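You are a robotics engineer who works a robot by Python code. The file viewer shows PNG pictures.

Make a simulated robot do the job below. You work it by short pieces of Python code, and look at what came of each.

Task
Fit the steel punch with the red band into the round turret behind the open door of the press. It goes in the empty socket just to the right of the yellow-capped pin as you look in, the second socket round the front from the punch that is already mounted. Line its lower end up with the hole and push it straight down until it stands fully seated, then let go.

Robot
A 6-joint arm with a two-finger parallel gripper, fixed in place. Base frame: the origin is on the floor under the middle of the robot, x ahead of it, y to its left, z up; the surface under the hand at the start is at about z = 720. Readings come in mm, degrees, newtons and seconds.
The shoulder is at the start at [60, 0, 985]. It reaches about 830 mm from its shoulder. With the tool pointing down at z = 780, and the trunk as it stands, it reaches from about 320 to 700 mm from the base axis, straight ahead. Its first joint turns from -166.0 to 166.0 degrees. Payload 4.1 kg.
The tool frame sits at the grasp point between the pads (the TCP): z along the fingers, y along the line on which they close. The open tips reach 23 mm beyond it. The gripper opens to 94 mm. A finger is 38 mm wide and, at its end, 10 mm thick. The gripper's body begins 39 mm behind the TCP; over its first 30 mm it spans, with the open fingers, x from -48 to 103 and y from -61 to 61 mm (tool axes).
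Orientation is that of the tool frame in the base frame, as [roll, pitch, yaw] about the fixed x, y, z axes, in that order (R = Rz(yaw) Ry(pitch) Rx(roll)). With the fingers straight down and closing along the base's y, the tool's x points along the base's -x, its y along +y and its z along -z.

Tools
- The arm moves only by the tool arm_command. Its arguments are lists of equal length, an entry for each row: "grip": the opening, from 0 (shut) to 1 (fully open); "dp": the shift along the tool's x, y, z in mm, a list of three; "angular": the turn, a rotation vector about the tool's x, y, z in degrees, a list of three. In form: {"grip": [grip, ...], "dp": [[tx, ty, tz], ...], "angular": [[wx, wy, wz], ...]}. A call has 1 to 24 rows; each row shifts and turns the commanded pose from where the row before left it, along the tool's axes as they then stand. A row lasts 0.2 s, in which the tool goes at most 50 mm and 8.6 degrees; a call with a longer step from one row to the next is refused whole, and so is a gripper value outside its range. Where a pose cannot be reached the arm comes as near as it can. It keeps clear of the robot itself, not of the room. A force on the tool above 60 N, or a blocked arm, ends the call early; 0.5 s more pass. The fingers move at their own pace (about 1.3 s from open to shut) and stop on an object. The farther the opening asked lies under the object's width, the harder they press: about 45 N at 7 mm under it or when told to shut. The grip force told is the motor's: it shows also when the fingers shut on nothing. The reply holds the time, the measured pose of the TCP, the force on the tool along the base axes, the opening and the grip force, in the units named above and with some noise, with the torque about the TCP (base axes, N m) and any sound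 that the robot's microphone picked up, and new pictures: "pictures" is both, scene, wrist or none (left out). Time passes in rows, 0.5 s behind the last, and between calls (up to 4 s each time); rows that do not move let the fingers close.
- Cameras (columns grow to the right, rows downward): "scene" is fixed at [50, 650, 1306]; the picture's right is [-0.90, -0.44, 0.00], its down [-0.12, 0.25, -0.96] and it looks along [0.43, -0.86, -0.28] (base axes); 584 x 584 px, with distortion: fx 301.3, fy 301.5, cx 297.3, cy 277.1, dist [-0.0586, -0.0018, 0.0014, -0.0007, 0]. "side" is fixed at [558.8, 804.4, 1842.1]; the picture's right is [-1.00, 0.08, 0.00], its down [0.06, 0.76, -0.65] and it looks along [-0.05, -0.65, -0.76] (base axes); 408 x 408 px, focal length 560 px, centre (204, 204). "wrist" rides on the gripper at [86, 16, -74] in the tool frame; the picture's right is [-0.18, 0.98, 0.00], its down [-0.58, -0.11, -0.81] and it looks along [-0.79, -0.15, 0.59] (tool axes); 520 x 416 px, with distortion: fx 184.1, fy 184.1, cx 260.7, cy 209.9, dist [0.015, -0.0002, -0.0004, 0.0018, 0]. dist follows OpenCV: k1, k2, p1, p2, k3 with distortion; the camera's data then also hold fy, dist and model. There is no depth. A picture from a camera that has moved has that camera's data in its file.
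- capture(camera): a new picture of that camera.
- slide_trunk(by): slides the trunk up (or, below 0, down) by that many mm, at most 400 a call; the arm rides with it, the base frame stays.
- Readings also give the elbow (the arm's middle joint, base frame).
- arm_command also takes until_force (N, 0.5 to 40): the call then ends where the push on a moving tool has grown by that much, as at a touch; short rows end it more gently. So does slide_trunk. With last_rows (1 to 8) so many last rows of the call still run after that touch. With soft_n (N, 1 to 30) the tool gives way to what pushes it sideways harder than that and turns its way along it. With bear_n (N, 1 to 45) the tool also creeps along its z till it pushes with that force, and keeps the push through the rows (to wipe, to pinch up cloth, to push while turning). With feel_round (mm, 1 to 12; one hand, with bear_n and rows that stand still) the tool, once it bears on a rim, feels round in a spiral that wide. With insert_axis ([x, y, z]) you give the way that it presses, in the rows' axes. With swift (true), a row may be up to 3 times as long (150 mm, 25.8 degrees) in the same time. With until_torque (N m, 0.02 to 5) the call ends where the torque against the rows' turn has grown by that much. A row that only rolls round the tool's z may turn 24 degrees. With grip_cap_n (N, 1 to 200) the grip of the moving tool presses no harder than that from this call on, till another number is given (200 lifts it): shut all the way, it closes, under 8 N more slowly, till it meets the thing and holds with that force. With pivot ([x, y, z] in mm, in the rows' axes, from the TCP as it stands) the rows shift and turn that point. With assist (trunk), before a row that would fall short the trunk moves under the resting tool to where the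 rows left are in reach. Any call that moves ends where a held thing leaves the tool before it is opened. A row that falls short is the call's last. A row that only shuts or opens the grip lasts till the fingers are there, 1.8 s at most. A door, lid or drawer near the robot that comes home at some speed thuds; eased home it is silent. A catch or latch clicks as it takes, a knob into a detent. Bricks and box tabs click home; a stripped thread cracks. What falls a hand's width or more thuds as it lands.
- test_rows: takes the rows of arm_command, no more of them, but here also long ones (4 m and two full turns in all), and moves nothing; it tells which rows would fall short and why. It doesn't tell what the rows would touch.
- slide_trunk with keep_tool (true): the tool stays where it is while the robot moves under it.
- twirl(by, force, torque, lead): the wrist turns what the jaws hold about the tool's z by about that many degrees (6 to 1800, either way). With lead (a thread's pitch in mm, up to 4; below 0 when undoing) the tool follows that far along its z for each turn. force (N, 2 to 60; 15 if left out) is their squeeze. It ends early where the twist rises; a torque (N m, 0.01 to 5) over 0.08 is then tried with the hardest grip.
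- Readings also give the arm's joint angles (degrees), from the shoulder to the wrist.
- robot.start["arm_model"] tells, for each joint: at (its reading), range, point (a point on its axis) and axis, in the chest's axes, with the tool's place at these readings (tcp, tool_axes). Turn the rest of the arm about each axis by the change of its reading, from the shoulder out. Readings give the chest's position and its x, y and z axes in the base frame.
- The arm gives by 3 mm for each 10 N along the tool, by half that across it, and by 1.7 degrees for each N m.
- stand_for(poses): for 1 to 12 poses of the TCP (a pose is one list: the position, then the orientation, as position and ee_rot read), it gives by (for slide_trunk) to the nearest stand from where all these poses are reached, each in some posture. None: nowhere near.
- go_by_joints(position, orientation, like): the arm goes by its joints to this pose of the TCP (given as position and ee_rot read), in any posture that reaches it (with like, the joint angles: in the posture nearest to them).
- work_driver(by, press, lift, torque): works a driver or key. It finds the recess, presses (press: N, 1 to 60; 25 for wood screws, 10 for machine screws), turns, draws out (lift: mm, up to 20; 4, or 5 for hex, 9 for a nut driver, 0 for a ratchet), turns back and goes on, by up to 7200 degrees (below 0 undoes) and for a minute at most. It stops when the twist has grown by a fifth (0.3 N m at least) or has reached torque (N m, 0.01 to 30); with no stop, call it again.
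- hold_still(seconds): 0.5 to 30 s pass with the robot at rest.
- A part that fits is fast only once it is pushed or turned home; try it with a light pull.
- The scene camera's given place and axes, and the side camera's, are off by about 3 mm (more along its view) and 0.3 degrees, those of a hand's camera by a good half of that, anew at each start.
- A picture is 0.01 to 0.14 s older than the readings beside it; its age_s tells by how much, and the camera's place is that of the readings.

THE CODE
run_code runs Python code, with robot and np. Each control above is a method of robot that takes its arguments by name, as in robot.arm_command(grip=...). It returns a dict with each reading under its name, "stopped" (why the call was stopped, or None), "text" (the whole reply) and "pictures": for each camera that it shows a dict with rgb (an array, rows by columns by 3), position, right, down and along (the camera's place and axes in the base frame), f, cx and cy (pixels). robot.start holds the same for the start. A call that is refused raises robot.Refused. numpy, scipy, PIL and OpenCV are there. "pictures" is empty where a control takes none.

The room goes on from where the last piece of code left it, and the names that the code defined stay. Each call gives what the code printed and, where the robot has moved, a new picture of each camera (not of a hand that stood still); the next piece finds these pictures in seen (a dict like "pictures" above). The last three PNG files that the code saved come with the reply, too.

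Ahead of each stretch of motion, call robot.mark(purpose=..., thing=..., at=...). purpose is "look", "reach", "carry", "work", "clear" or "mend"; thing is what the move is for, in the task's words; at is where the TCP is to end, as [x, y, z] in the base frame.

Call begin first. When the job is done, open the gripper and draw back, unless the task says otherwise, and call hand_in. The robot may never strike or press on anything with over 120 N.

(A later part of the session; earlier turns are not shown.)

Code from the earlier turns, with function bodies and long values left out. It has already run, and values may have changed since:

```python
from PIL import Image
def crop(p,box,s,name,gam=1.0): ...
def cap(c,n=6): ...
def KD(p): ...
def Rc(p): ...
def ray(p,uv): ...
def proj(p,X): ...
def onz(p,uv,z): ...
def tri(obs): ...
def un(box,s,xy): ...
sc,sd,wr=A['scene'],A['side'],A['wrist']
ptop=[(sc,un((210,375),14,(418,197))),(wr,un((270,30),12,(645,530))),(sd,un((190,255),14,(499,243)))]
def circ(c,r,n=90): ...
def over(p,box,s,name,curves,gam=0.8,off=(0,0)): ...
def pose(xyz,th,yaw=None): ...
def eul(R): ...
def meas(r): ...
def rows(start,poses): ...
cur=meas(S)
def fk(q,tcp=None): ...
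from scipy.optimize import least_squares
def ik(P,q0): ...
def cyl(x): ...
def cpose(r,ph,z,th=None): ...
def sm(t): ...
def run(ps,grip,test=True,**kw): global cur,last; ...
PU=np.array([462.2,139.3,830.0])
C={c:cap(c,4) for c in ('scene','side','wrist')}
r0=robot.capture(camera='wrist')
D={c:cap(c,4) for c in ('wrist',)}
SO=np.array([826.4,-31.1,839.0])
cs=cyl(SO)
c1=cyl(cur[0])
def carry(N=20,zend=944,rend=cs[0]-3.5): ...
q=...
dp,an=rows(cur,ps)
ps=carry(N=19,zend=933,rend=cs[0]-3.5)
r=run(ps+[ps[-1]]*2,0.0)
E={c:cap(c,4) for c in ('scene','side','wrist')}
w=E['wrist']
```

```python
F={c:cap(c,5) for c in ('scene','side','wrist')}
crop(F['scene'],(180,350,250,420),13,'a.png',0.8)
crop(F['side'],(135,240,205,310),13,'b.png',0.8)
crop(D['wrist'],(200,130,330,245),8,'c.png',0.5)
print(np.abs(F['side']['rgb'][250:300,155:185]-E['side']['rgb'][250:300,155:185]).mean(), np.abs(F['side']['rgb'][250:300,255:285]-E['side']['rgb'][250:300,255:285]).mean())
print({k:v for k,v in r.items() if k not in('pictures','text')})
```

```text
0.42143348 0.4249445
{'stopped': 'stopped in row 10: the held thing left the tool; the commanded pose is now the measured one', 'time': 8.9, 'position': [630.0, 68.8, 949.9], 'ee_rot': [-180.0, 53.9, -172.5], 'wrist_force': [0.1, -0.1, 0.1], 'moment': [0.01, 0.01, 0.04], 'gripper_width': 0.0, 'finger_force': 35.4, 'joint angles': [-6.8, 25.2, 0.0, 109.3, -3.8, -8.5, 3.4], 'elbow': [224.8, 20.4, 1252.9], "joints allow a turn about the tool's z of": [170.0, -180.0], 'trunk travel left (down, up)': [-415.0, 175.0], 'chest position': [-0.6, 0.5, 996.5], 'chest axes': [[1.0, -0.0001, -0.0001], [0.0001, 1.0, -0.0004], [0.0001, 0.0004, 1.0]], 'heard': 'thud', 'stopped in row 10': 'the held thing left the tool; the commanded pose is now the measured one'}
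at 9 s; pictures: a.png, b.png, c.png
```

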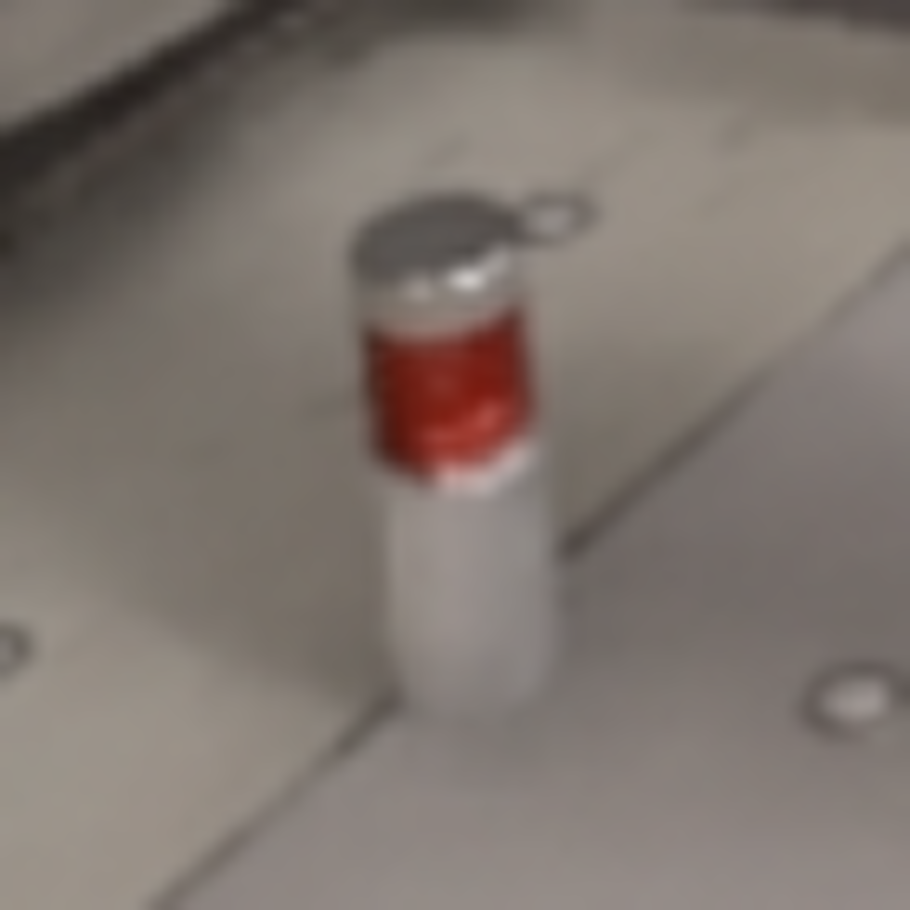

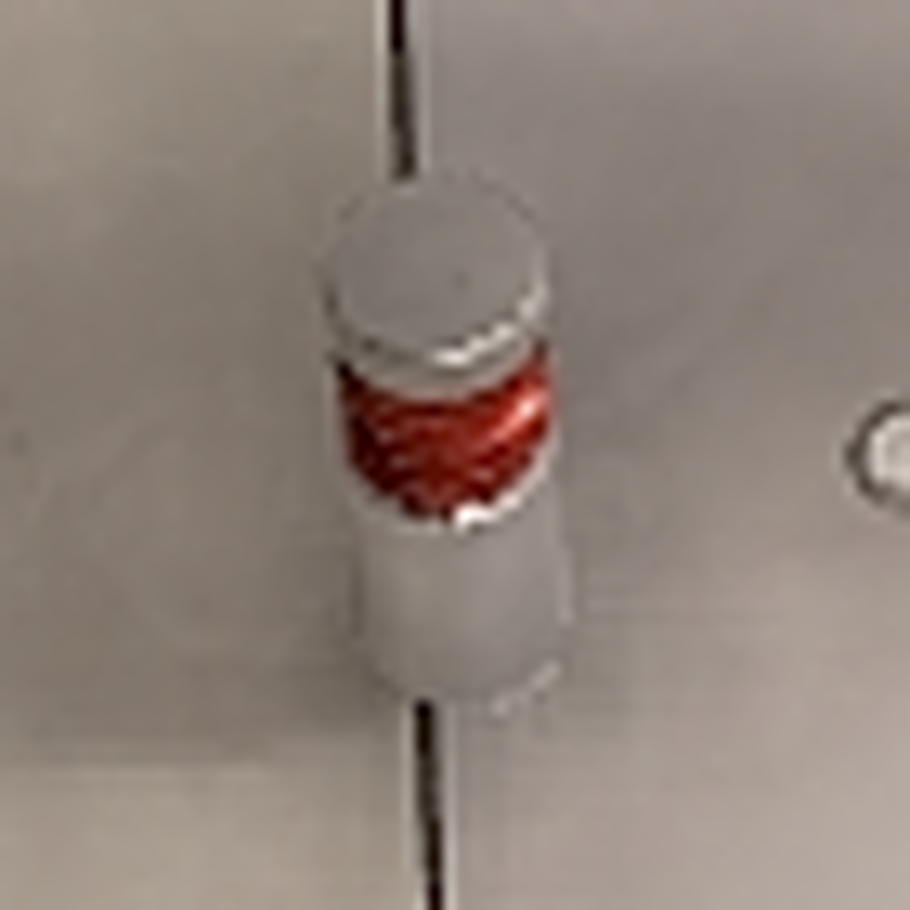

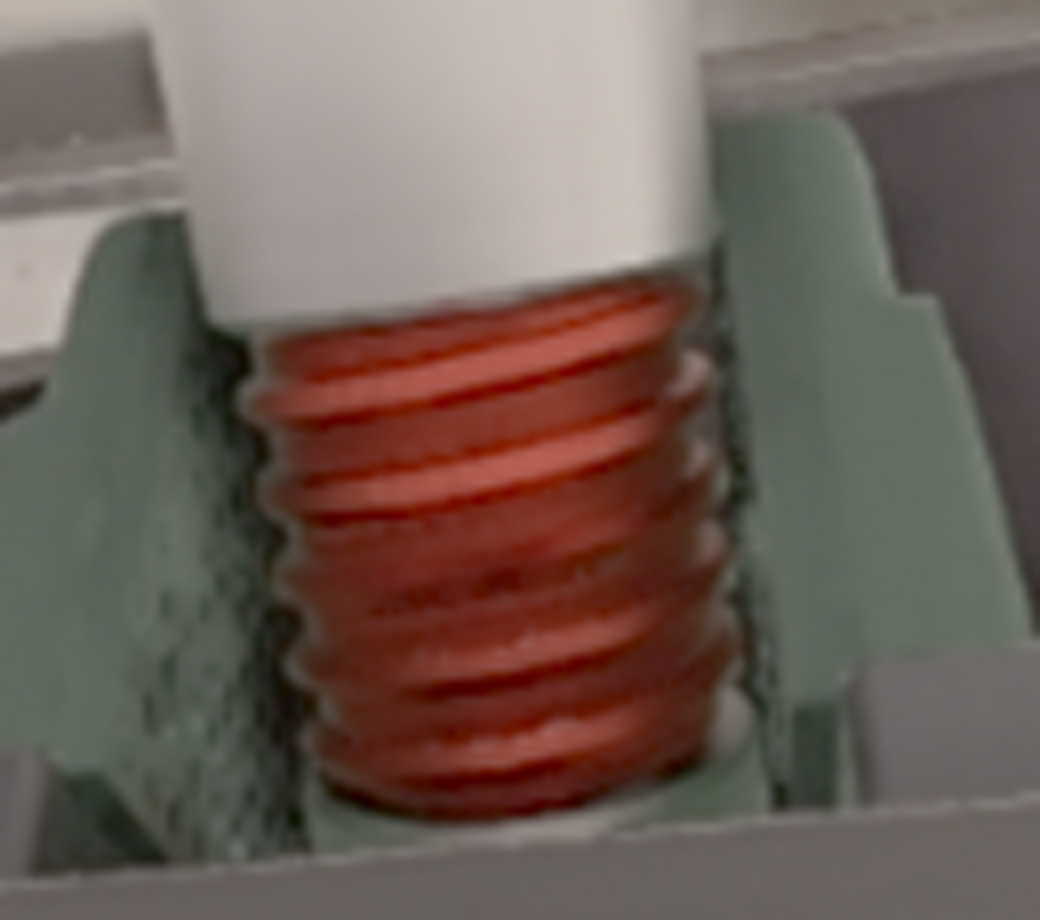

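```python
robot.mark(purpose='mend',thing='steel punch with the red band',at=[578,108,801])
r=robot.hold_still(seconds=0.5);print(r['text'])
F2={c:cap(c,5) for c in ('scene','side','wrist')}
print(np.abs(F['side']['rgb'][250:300,155:185]-F2['side']['rgb'][250:300,155:185]).mean())
X,e=tri([(sc,un((180,350),13,(437,243))),(sd,un((135,240),13,(435,268)))]);print(X,e)
PU2=X+(PU-np.array([463.4,140.1,831.5]));print(PU2)
print(onz(sd,un((135,240),13,(435,268)),830)-onz(sd,ptop[2][1],830)+PU, onz(sc,un((180,350),13,(437,243)),830)-onz(sc,ptop[0][1],830)+PU)
o_sd=ptop[2][1]-proj(sd,PU)[0]; o_sc=ptop[0][1]-proj(sc,PU)[0]
over(F2['scene'],(180,350,250,420),13,'a.png',[circ([*PU2[:2],z],19) for z in (720,830)],off=o_sc)
over(F2['side'],(135,240,205,310),13,'b.png',[circ([*PU2[:2],z],19) for z in (720,830)],off=o_sd)
crop(F2['wrist'],(135,50,215,120),12,'c.png',0.7)
print(F2['wrist']['position'],F['wrist']['position'],E['wrist']['position'])
```

```text
time: 9.4
position: [629.8, 69.3, 949.5]
ee_rot: [-179.8, 54.2, -172.4]
wrist_force: [-0.2, -0.1, -0.3]
mean force: [0.29, 0.31, 0.15]
moment: [0.01, 0.01, -0.01]
gripper_width: 0.0
finger_force: 34.3
joint angles: [-6.8, 25.2, 0.0, 109.4, -3.4, -8.8, 2.9]
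elbow: [223.7, 20.9, 1252.6]
trunk travel left (down, up): [-415.0, 175.0]
chest position: [-0.6, 0.7, 996.5]
chest axes: [[1.0, 0.0, -0.0001], [0.0, 1.0, -0.0007], [0.0001, 0.0007, 1.0]]
0.5385778
[584.7  99.1 830.3] [[0.2, -0.2], [-0.1, 0.3]]
[583.5  98.3 828.8]
[583.85  99.45 830.  ] [582.5   99.05 830.  ]
[517.6  71.9 922.7] [517.8  71.6 922.5] [517.8  71.6 922.5]
at 9 s; pictures: scene, wrist, side, a.png, b.png, c.png
```

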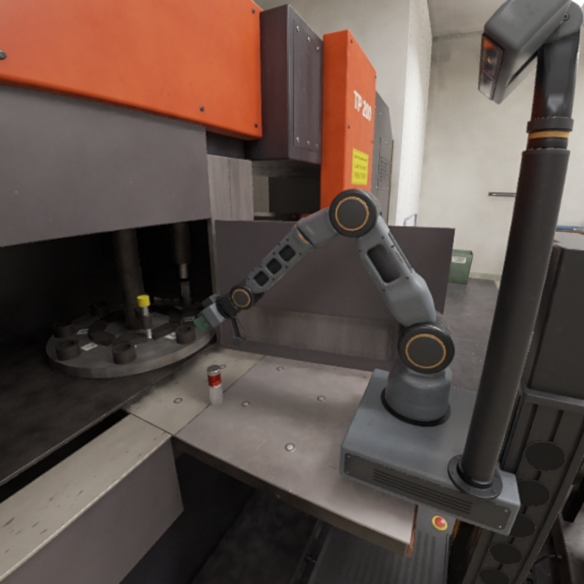

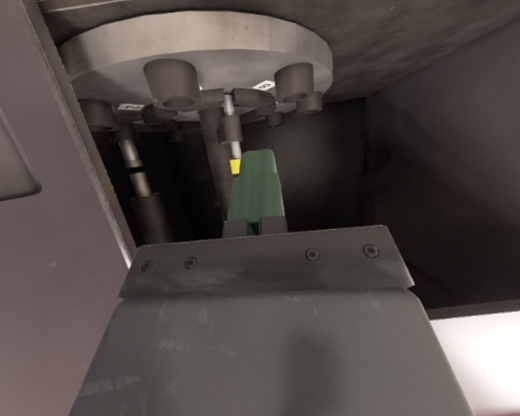

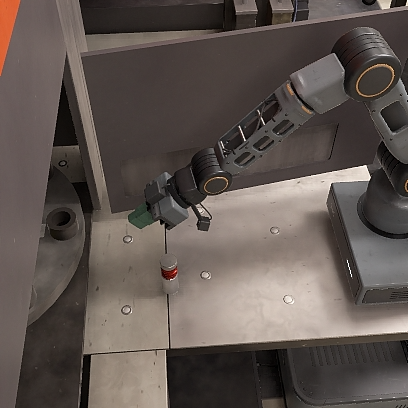

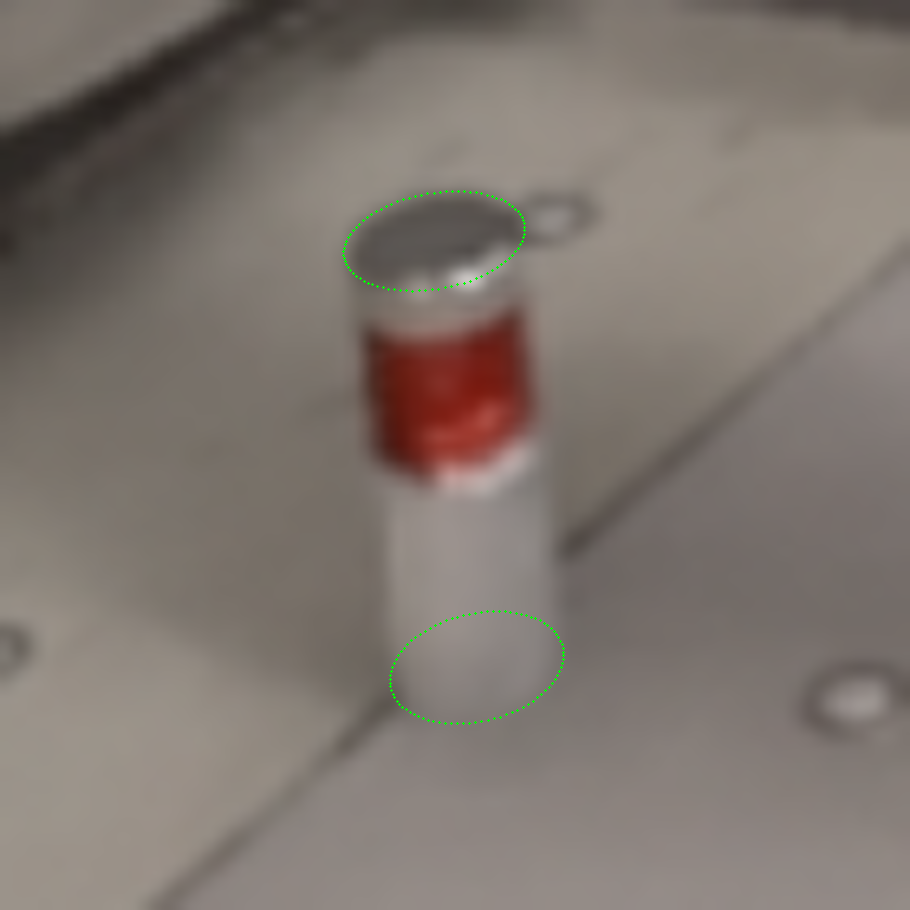

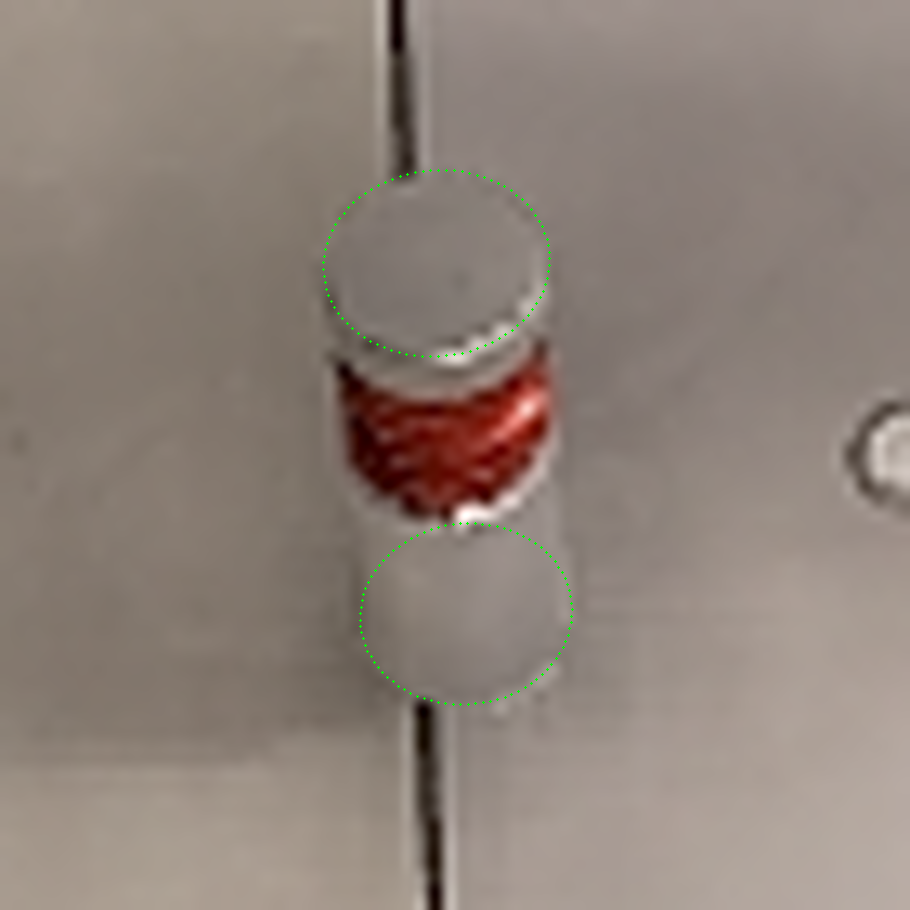

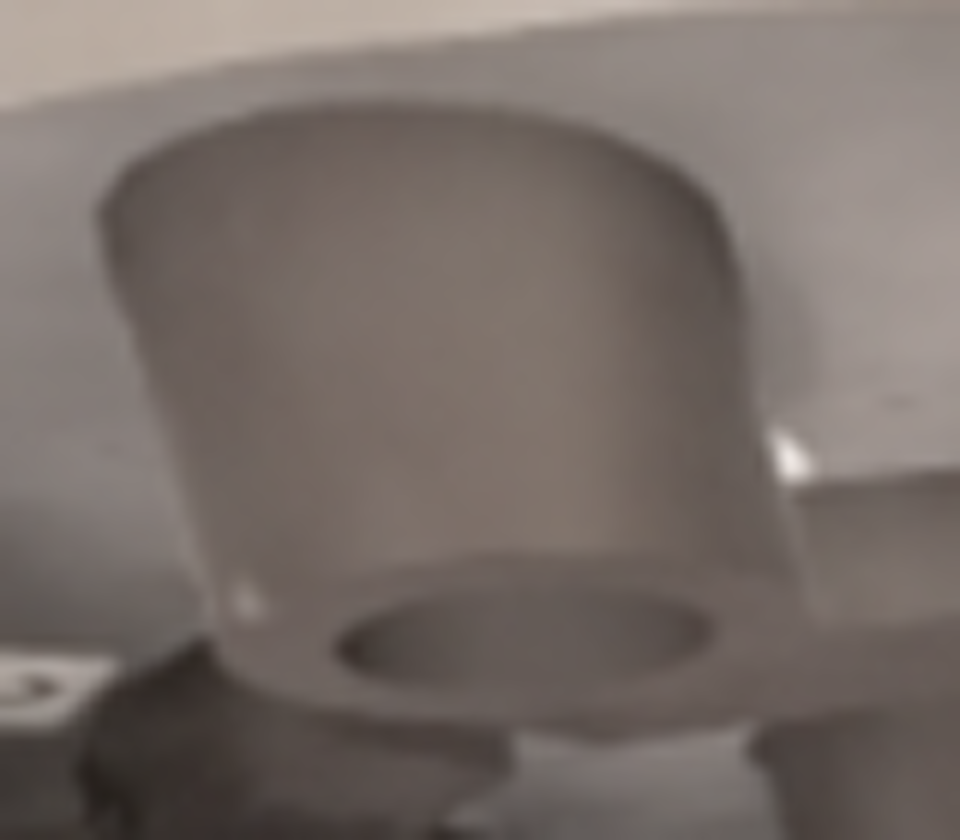

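```python
PU2=np.array([583.3,99.0,830.]); cp=cyl(PU2); c1=cyl(cur[0]); print(c1,cp)
tg=np.array([cp[0]-1.5,cp[1],800.3])
N=14
ps=[]
for i in range(1,N+1):
    t=i/N
    ps.append(cpose(c1[0]+(tg[0]-c1[0])*sm(t/0.55),c1[1]+(tg[1]-c1[1])*sm(t/0.5),c1[2]+(tg[2]-c1[2])*sm(t)))
print([p[0][2].round() for p in ps])
g=[0.8]*11+[0.72,0.66,0.6]
robot.mark(purpose='mend',thing='steel punch with the red band',at=ps[-1][0].round().tolist())
r=run(ps+[ps[-1]],g+[0.6])
H=cap('wrist',4)
over(H,(160,0,360,250),4,'a.png',[circ([*PU2[:2],z],19.3) for z in (720,780,817)])
```

```text
[574.76   6.81 949.9 ] [533.16  10.64 830.  ]
[np.float64(948.0), np.float64(942.0), np.float64(932.0), np.float64(920.0), np.float64(906.0), np.float64(891.0), np.float64(875.0), np.float64(859.0), np.float64(844.0), np.float64(830.0), np.float64(818.0), np.float64(809.0), np.float64(802.0), np.float64(800.0)]
max step 17.6 0.8
time: 12.5
position: [582.4, 100.9, 801.2]
ee_rot: [-179.9, 54.0, -169.2]
wrist_force: [0.8, -0.3, -0.7]
moment: [0.0, -0.01, -0.03]
gripper_width: 56.5
finger_force: 0.0
joint angles: [-10.8, 41.5, 0.0, 117.4, 0.2, -33.0, -0.1]
elbow: [288.6, 42.2, 1196.2]
joints allow a turn about the tool's z of: [170.0, -170.0]
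trunk travel left (down, up): [-415.0, 175.0]
chest position: [-0.6, 0.9, 996.5]
chest axes: [[1.0, 0.0, -0.0001], [0.0, 1.0, -0.0008], [0.0001, 0.0008, 1.0]]
aim [581.83  98.72 800.3 ] [ 180.     54.   -169.36]
at 13 s; pictures: scene, wrist, side, a.png
```

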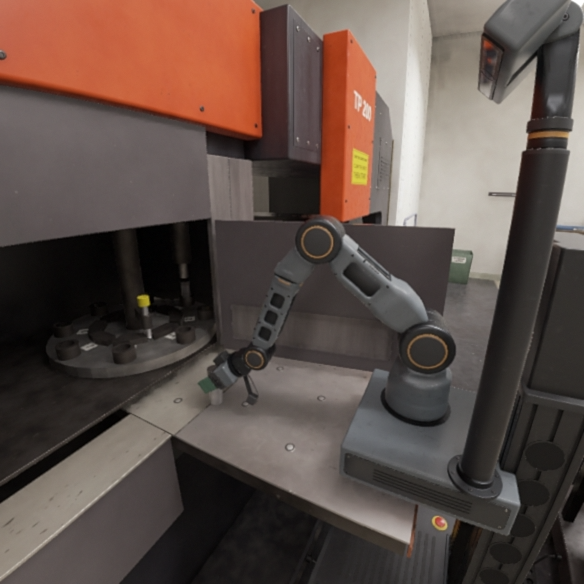

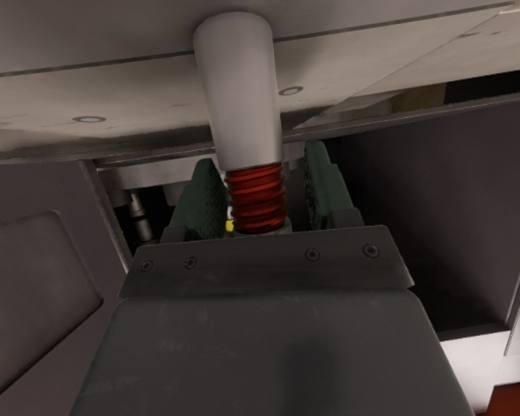

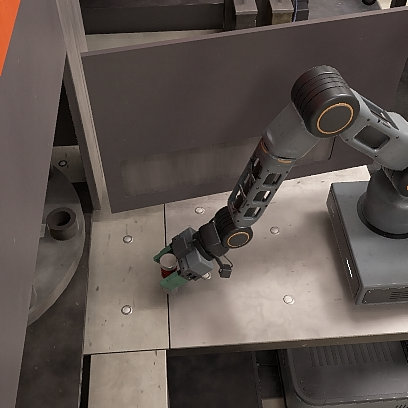

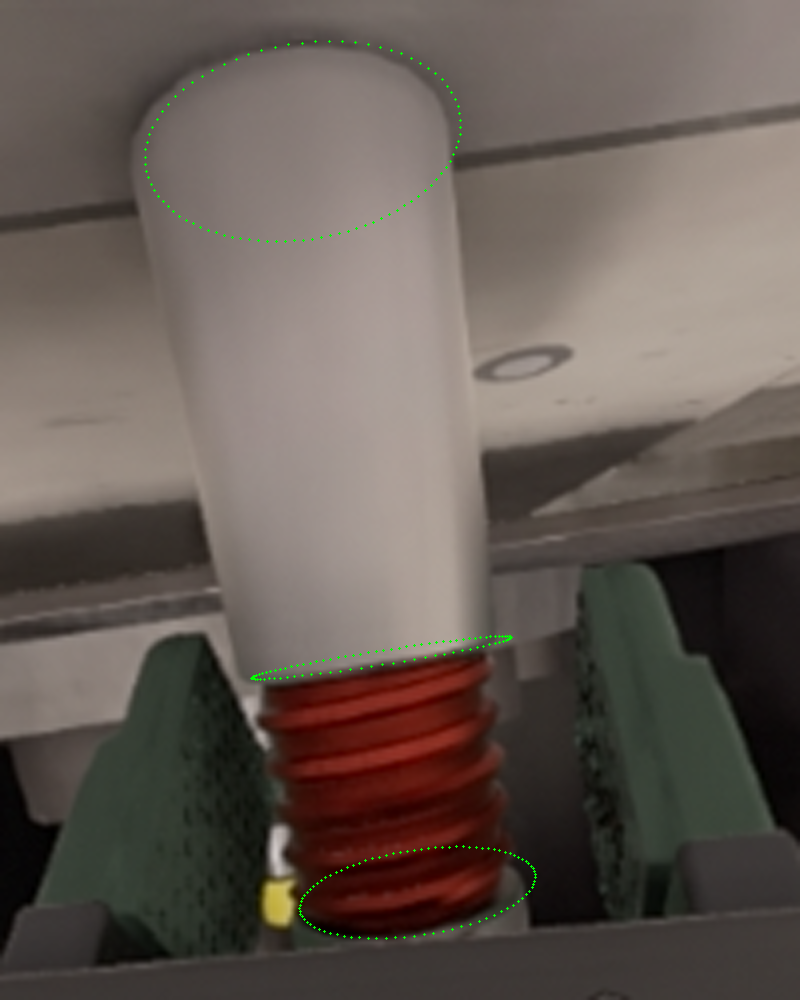

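```python
c1=cyl(cur[0]); c2=c1+[0,np.degrees(-3.8/c1[0]),0]
r=run([cpose(*c2),cpose(*c2),cpose(*c2)],[0.52,0,0])
I0=cap('wrist',3)
ps=[cpose(*(c2+[0,0,12*sm(i/4)])) for i in range(1,5)]
r=run(ps+[ps[-1]]*2,0.0)
I1=cap('wrist',3)
r=robot.hold_still(seconds=1.5);print(r['text'])
I2=cap('wrist',3)
Image.fromarray(np.hstack([crop(I,(180,0,330,250),3,'a.png',0.8) for I in (I0,I1,I2)])).save('a.png')
```

```text
max step 3.8 0.4
time: 13.6
position: [582.6, 97.1, 800.7]
ee_rot: [-179.9, 54.1, -169.7]
wrist_force: [1.1, 2.3, 2.2]
mean force: [1.2, 1.8, 1.74]
moment: [0.07, 0.04, -0.01]
gripper_width: 37.1
finger_force: 45.0
joint angles: [-10.5, 41.5, 0.0, 117.5, 0.3, -33.0, -0.1]
elbow: [288.4, 41.9, 1195.1]
joints allow a turn about the tool's z of: [170.0, -170.0]
trunk travel left (down, up): [-415.0, 175.0]
chest position: [-0.6, 0.9, 996.6]
chest axes: [[1.0, 0.0002, 0.0], [-0.0002, 1.0, -0.0009], [0.0, 0.0009, 1.0]]
aim [582.51  94.99 800.3 ] [ 180.     54.   -169.77]
max step 4.1 0.0
time: 14.9
position: [583.7, 95.6, 811.1]
ee_rot: [-179.7, 53.9, -169.5]
wrist_force: [-0.8, 0.2, -7.5]
mean force: [-0.12, 0.34, -7.5]
moment: [0.01, 0.01, -0.01]
gripper_width: 37.1
finger_force: 44.2
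joint angles: [-10.4, 39.6, 0.0, 118.0, 0.3, -31.6, -0.3]
elbow: [280.7, 42.3, 1201.8]
joints allow a turn about the tool's z of: [170.0, -170.0]
trunk travel left (down, up): [-415.0, 175.0]
chest position: [0.5, 0.5, 997.2]
chest axes: [[1.0, -0.0002, -0.0009], [0.0002, 1.0, -0.0008], [0.0009, 0.0008, 1.0]]
aim [582.51  94.99 812.3 ] [ 180.     54.   -169.77]
time: 16.4
position: [583.6, 96.0, 811.4]
ee_rot: [-179.7, 53.9, -169.5]
wrist_force: [0.7, -0.7, -8.1]
mean force: [0.08, 0.14, -7.71]
moment: [0.0, 0.01, 0.0]
gripper_width: 37.1
finger_force: 44.7
joint angles: [-10.4, 39.6, 0.0, 118.0, 0.4, -31.6, -0.4]
elbow: [280.7, 42.3, 1201.8]
trunk travel left (down, up): [-415.0, 175.0]
chest position: [0.4, 0.5, 997.2]
chest axes: [[1.0, 0.0, -0.0007], [0.0, 1.0, -0.0008], [0.0007, 0.0008, 1.0]]
at 16 s; pictures: scene, wrist, side, a.png
```

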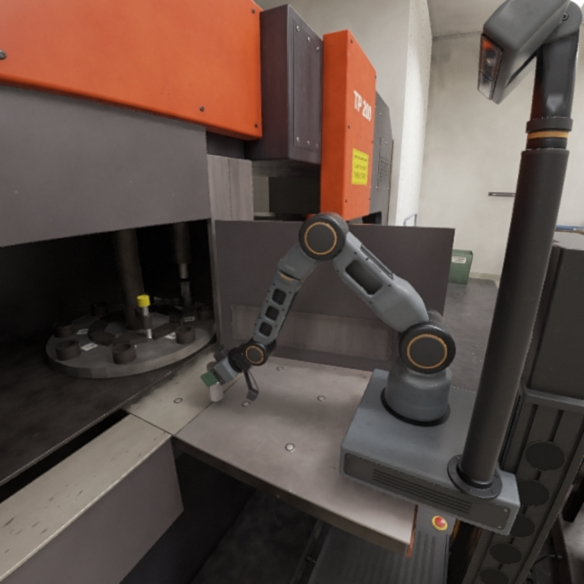

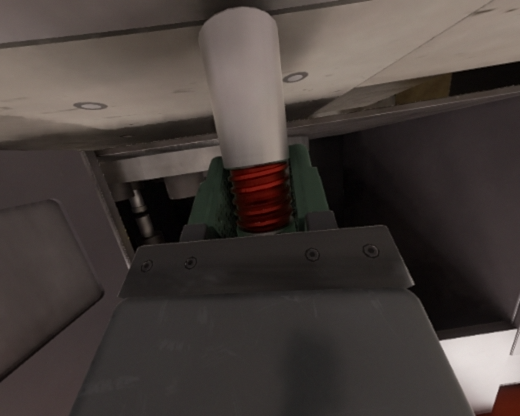

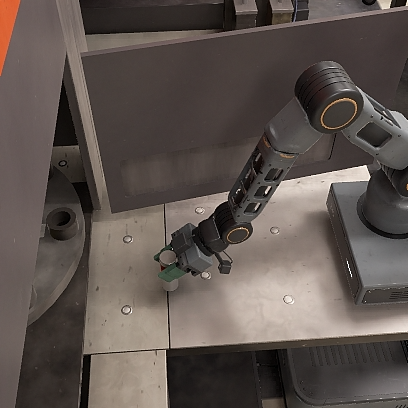

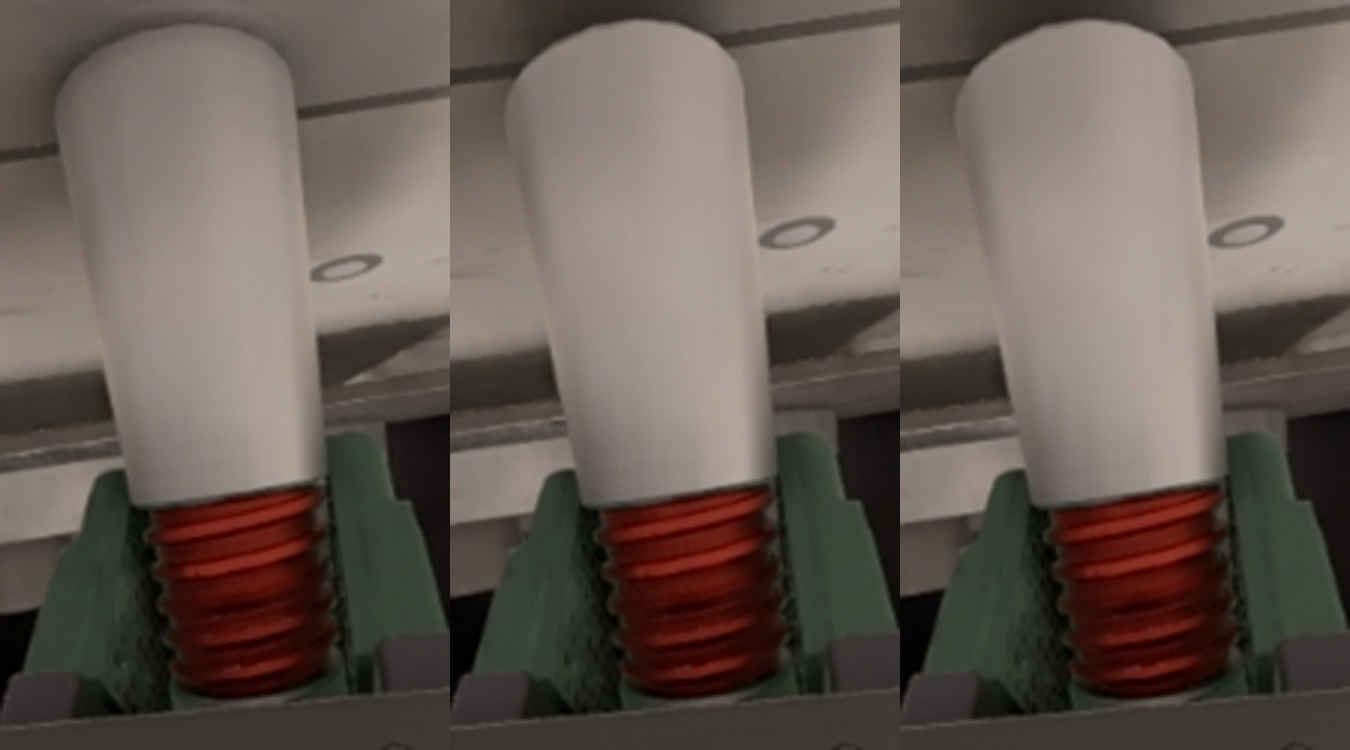

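```python
c1=cyl(cur[0]); tg=np.array([cs[0]-1.0,cs[1]-np.degrees(0.8/767),934])
N=24; ps=[]
for i in range(1,N+1):
    t=i/N
    ps.append(cpose(c1[0]+(tg[0]-c1[0])*sm((t-0.04)/0.96), c1[1]+(tg[1]-c1[1])*sm(t/0.9), c1[2]+(946-c1[2])*sm(t/0.62)+(tg[2]-946)*sm((t-0.72)/0.28)))
print(np.array([cyl(p[0]) for p in ps])[::2])
robot.mark(purpose='carry',thing='steel punch with the red band',at=[826,-31,880])
r=run(ps,0.0)
E={c:cap(c,4) for c in ('scene','side','wrist')}
w=E['wrist']
over(w,(130,0,360,250),4,'a.png',[circ(SO,34),circ(SO,21.8)])
crop(E['side'],(20,130,130,260),8,'b.png',0.7)
crop(E['scene'],(150,265,240,355),10,'c.png',0.6)
```

```text
[[531.66  10.15 814.03]
 [536.86   9.56 826.41]
 [550.81   8.51 847.44]
 [571.66   7.1  873.23]
 [597.56   5.47 899.87]
 [626.68   3.72 923.47]
 [657.16   1.99 940.14]
 [687.16   0.4  946.  ]
 [714.84  -0.95 946.  ]
 [738.34  -1.92 944.04]
 [755.84  -2.4  939.04]
 [765.46  -2.43 934.72]]
max step 21.0 0.9
time: 21.7
position: [826.7, -30.0, 933.5]
ee_rot: [-179.9, 53.9, 177.4]
wrist_force: [-0.8, 0.3, -7.1]
moment: [0.01, 0.0, -0.01]
gripper_width: 37.1
finger_force: 45.1
joint angles: [2.3, 61.9, 0.0, 46.7, -0.7, 17.5, 0.9]
elbow: [353.0, -13.1, 1097.4]
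joints allow a turn about the tool's z of: [170.0, -170.0]
trunk travel left (down, up): [-415.0, 175.0]
chest position: [0.8, 0.1, 997.2]
chest axes: [[1.0, 0.0, -0.0012], [0.0, 1.0, -0.0003], [0.0012, 0.0003, 1.0]]
aim [825.37 -31.86 934.  ] [-180.     54.    177.57]
at 22 s; pictures: scene, wrist, side, a.png, b.png, c.png
```

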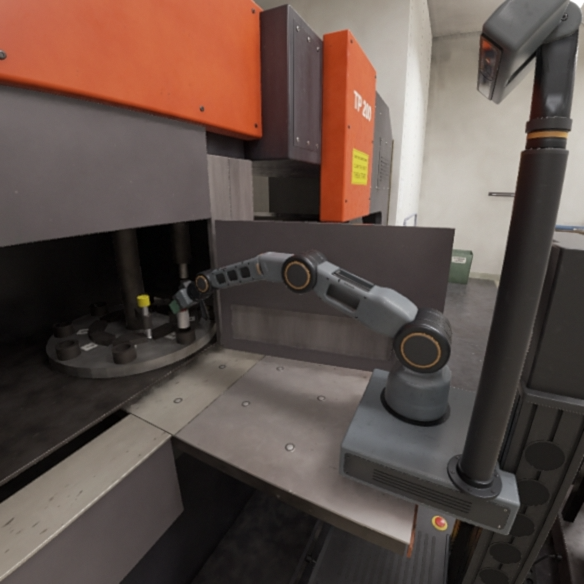

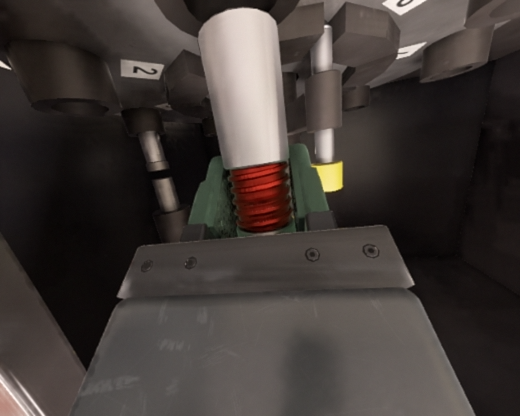

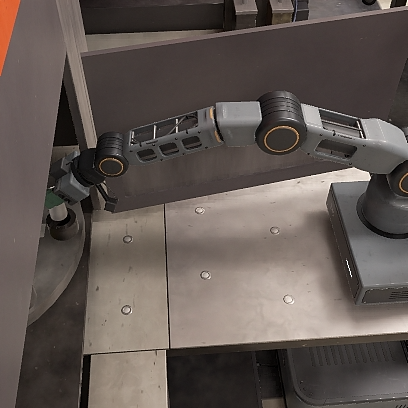

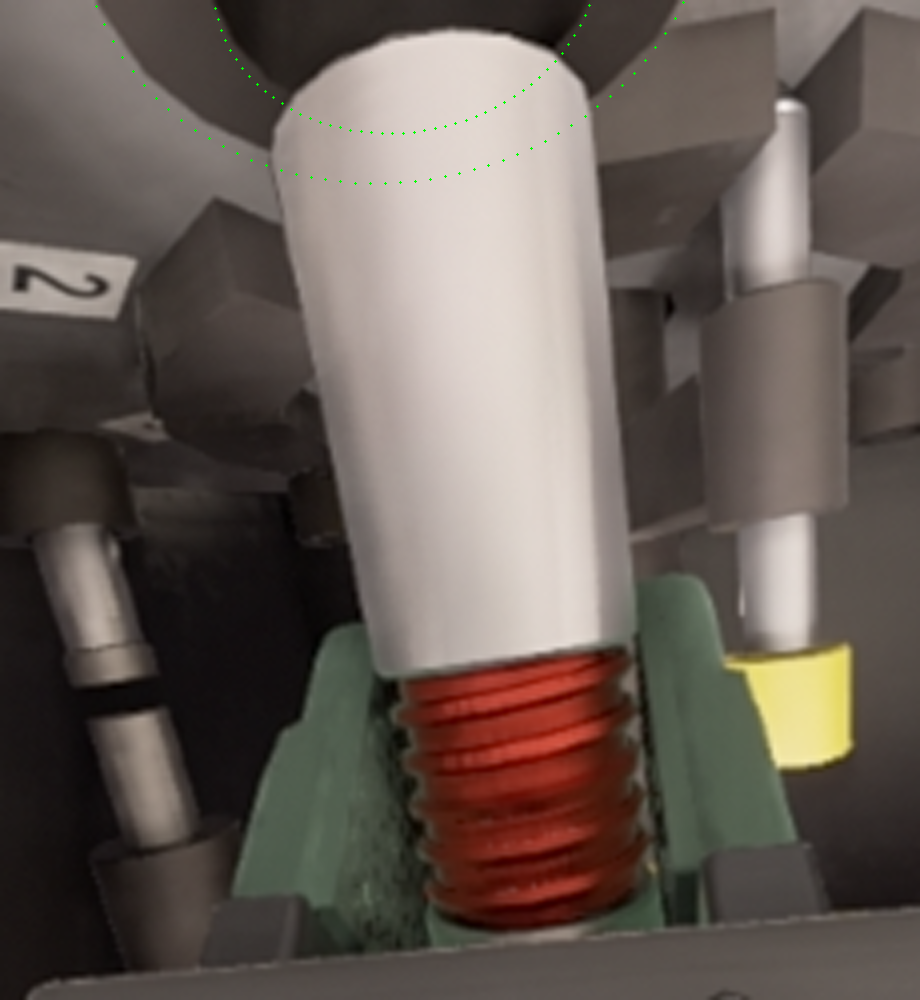

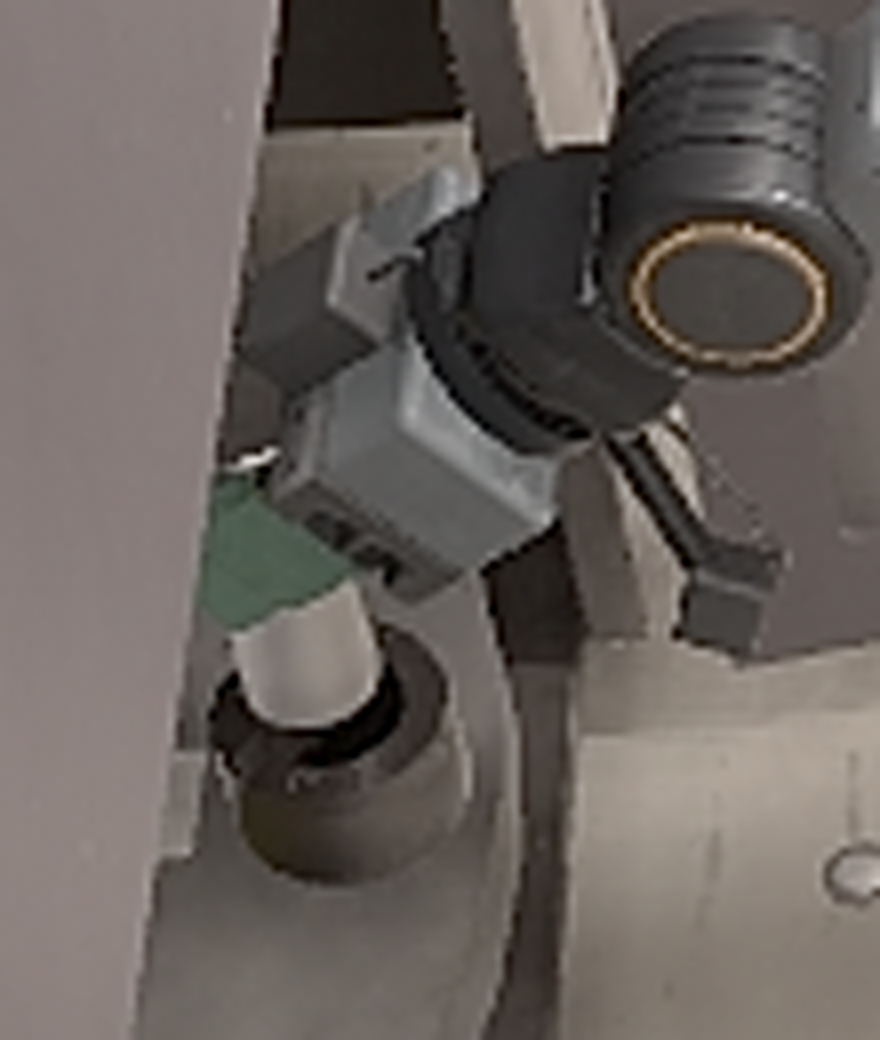

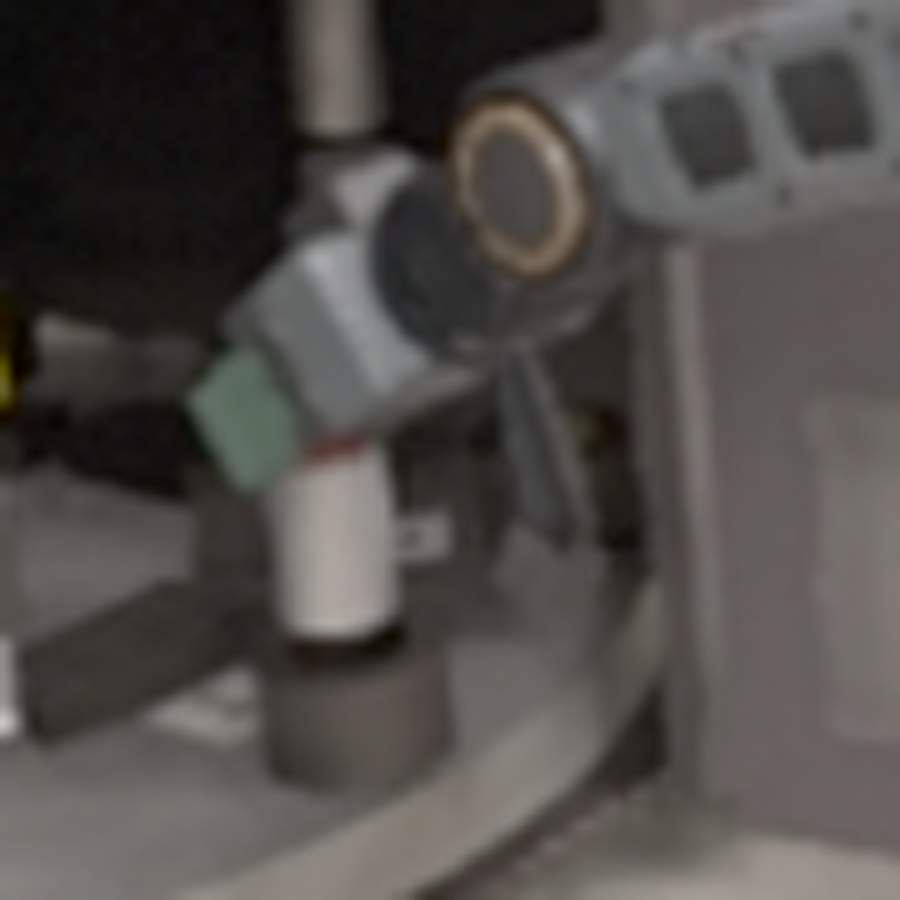

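```python
w=E['wrist']
bx=(130,0)
inner=[un(bx,4,x) for x in [(214,3),(222,35),(245,75),(275,100),(588,5),(578,28),(565,47)]]
outer=[un(bx,4,x) for x in [(100,5),(135,65),(200,120),(265,148),(675,5),(650,45),(600,92)]]
def fs(x):
    return [np.linalg.norm(onz(w,u,839)[:2]-x[:2])-x[2] for u in inner]+[np.linalg.norm(onz(w,u,839)[:2]-x[:2])-34 for u in outer]
s=least_squares(fs,[826,-31,21.8]);print('socket',s.x,s.fun)
bot=[un(bx,4,x) for x in [(282,110),(320,72),(385,37),(455,28),(520,38),(575,75)]]
sil=[un(bx,4,x) for x in [(275,170),(305,350),(337,520),(366,650),(595,150),(611,350),(625,520),(635,620)]]
def fp(x):
    c=np.array(x[:3]);a=np.array([x[3],x[4],1]);a/=np.linalg.norm(a);res=[]
    for u in bot:
        o,d=ray(w,u);P=o+d*((c-o)@a)/(d@a);res.append(np.linalg.norm(P-c)-19)
    for u in sil:
        o,d=ray(w,u);n=np.cross(d,a);res.append(abs((c-o)@n)/np.linalg.norm(n)-19)
    return res+[x[3]*10]
p=least_squares(fp,[826,-31,853,0,0]);print('punch',p.x[:3],np.degrees(p.x[3:]),p.fun)
PB=p.x[:3]
over(w,(140,0,320,70),6,'a.png',[circ([*s.x[:2],839],34),circ([*s.x[:2],839],s.x[2]),circ(PB,19)],gam=0.5)
over(E['side'],(30,190,110,260),12,'b.png',[circ(SO,34),circ([*SO[:2],PB[2]],19)],off=(-.2,-.1),gam=0.6)
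over(E['scene'],(160,295,210,350),16,'c.png',[circ(SO,34),circ([*SO[:2],PB[2]],19),circ([*SO[:2],PB[2]+60],19)],off=(-.4,-.7),gam=0.6)
```

```text
socket [823.37 -30.1   22.76] [-1.1  -0.36  0.78  1.26 -0.65 -0.11  0.19 -0.55 -0.08 -0.21 -0.92 -0.52
  0.03 -0.19]
punch [824.38 -30.43 853.73] [-1.18 -0.65] [-0.06 -0.3   0.14  0.07  0.1  -0.05 -0.21  0.28  0.32 -0.25  0.01 -0.05
 -0.11  0.07 -0.21]
at 22 s; pictures: a.png, b.png, c.png
```

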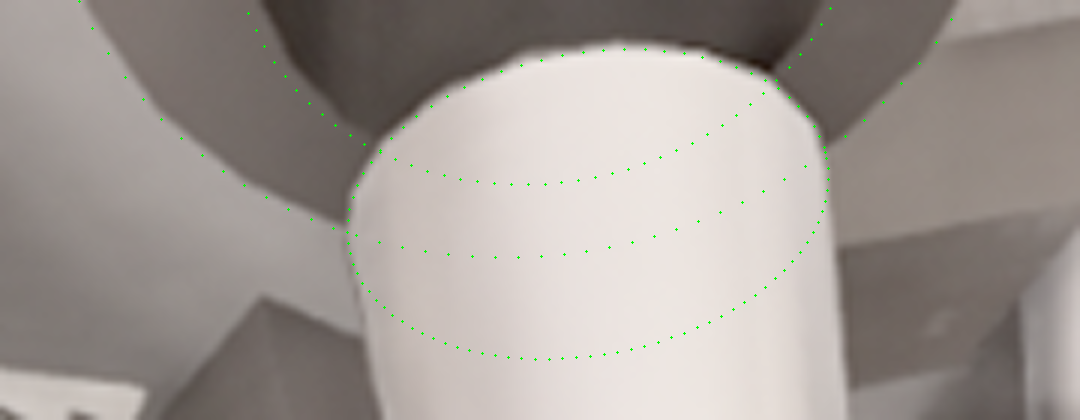

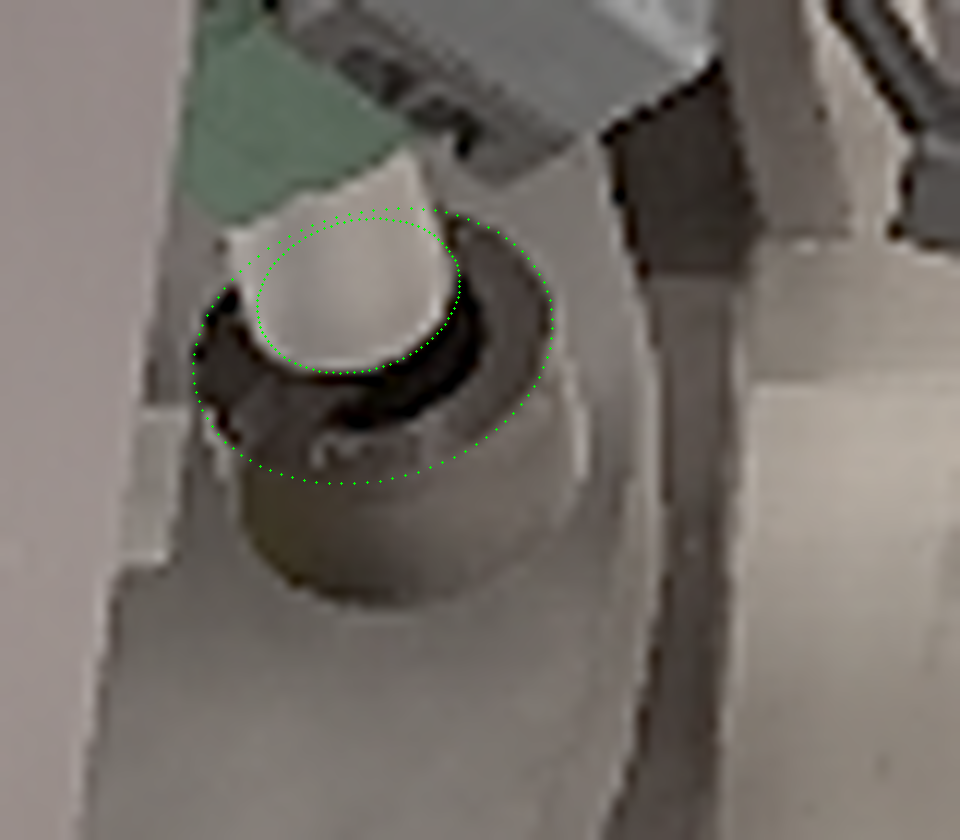

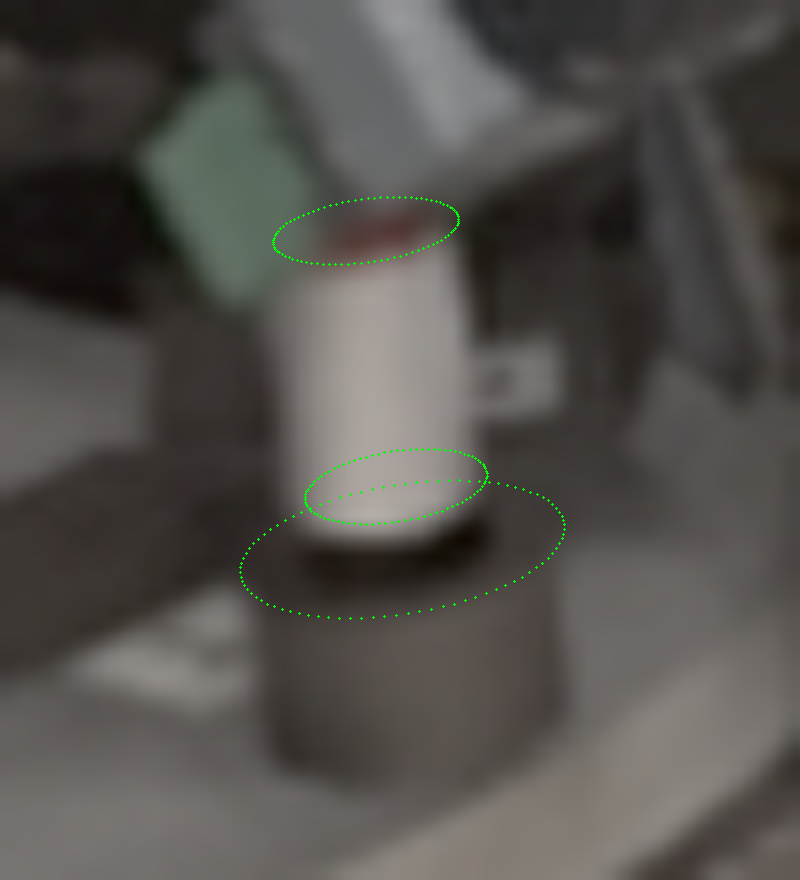

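```python
c1=cyl(cur[0])
st=np.cumsum([2,3,3,3,3,3,4,5,5,5,4,3,3,2,2,2,2,2,2,2,2,2])
ps=[cpose(c1[0]-1.2*min(1,(i+1)/2),c1[1],c1[2]-d) for i,d in enumerate(st)]
robot.mark(purpose='work',thing='steel punch with the red band',at=[825,-30,879])
r=run(ps,0.0,until_force=12)
r=robot.hold_still(seconds=0.5);print(r['text'])
J={c:cap(c,4) for c in ('scene','side','wrist')}
crop(J['wrist'],(130,0,360,250),4,'a.png',0.7)
crop(J['side'],(20,150,130,260),8,'b.png',0.7)
crop(J['scene'],(150,275,240,355),10,'c.png',0.6)
```

```text
max step 5.0 0.0
time: 26.0
position: [825.6, -32.1, 886.4]
ee_rot: [-180.0, 53.9, 177.4]
wrist_force: [0.0, 0.4, -2.8]
moment: [0.01, -0.04, 0.0]
gripper_width: 37.1
finger_force: 45.0
joint angles: [2.3, 65.5, 0.0, 48.4, -1.1, 12.0, 1.2]
elbow: [357.4, -10.4, 1080.5]
joints allow a turn about the tool's z of: [170.0, -170.0]
trunk travel left (down, up): [-416.0, 174.0]
chest position: [0.3, 0.2, 997.1]
chest axes: [[1.0, 0.0, -0.0007], [0.0, 1.0, -0.0005], [0.0007, 0.0005, 1.0]]
stopped in row 19: the force on the tool changed by as much as was asked; the commanded pose now lies on the row's line, as far along as the tool got
aim [824.17 -31.81 870.  ] [-180.     54.    177.57]
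time: 26.5
position: [825.6, -32.1, 886.4]
ee_rot: [-180.0, 53.9, 177.4]
wrist_force: [1.1, 1.5, -2.8]
mean force: [0.74, 0.01, -2.19]
moment: [-0.01, -0.08, 0.02]
gripper_width: 37.1
finger_force: 45.1
joint angles: [2.3, 65.5, 0.0, 48.4, -1.1, 12.0, 1.2]
elbow: [357.4, -10.4, 1080.5]
trunk travel left (down, up): [-416.0, 174.0]
chest position: [0.4, 0.2, 997.2]
chest axes: [[1.0, 0.0, -0.0007], [0.0, 1.0, -0.0005], [0.0007, 0.0005, 1.0]]
at 27 s; pictures: scene, wrist, side, a.png, b.png, c.png
```

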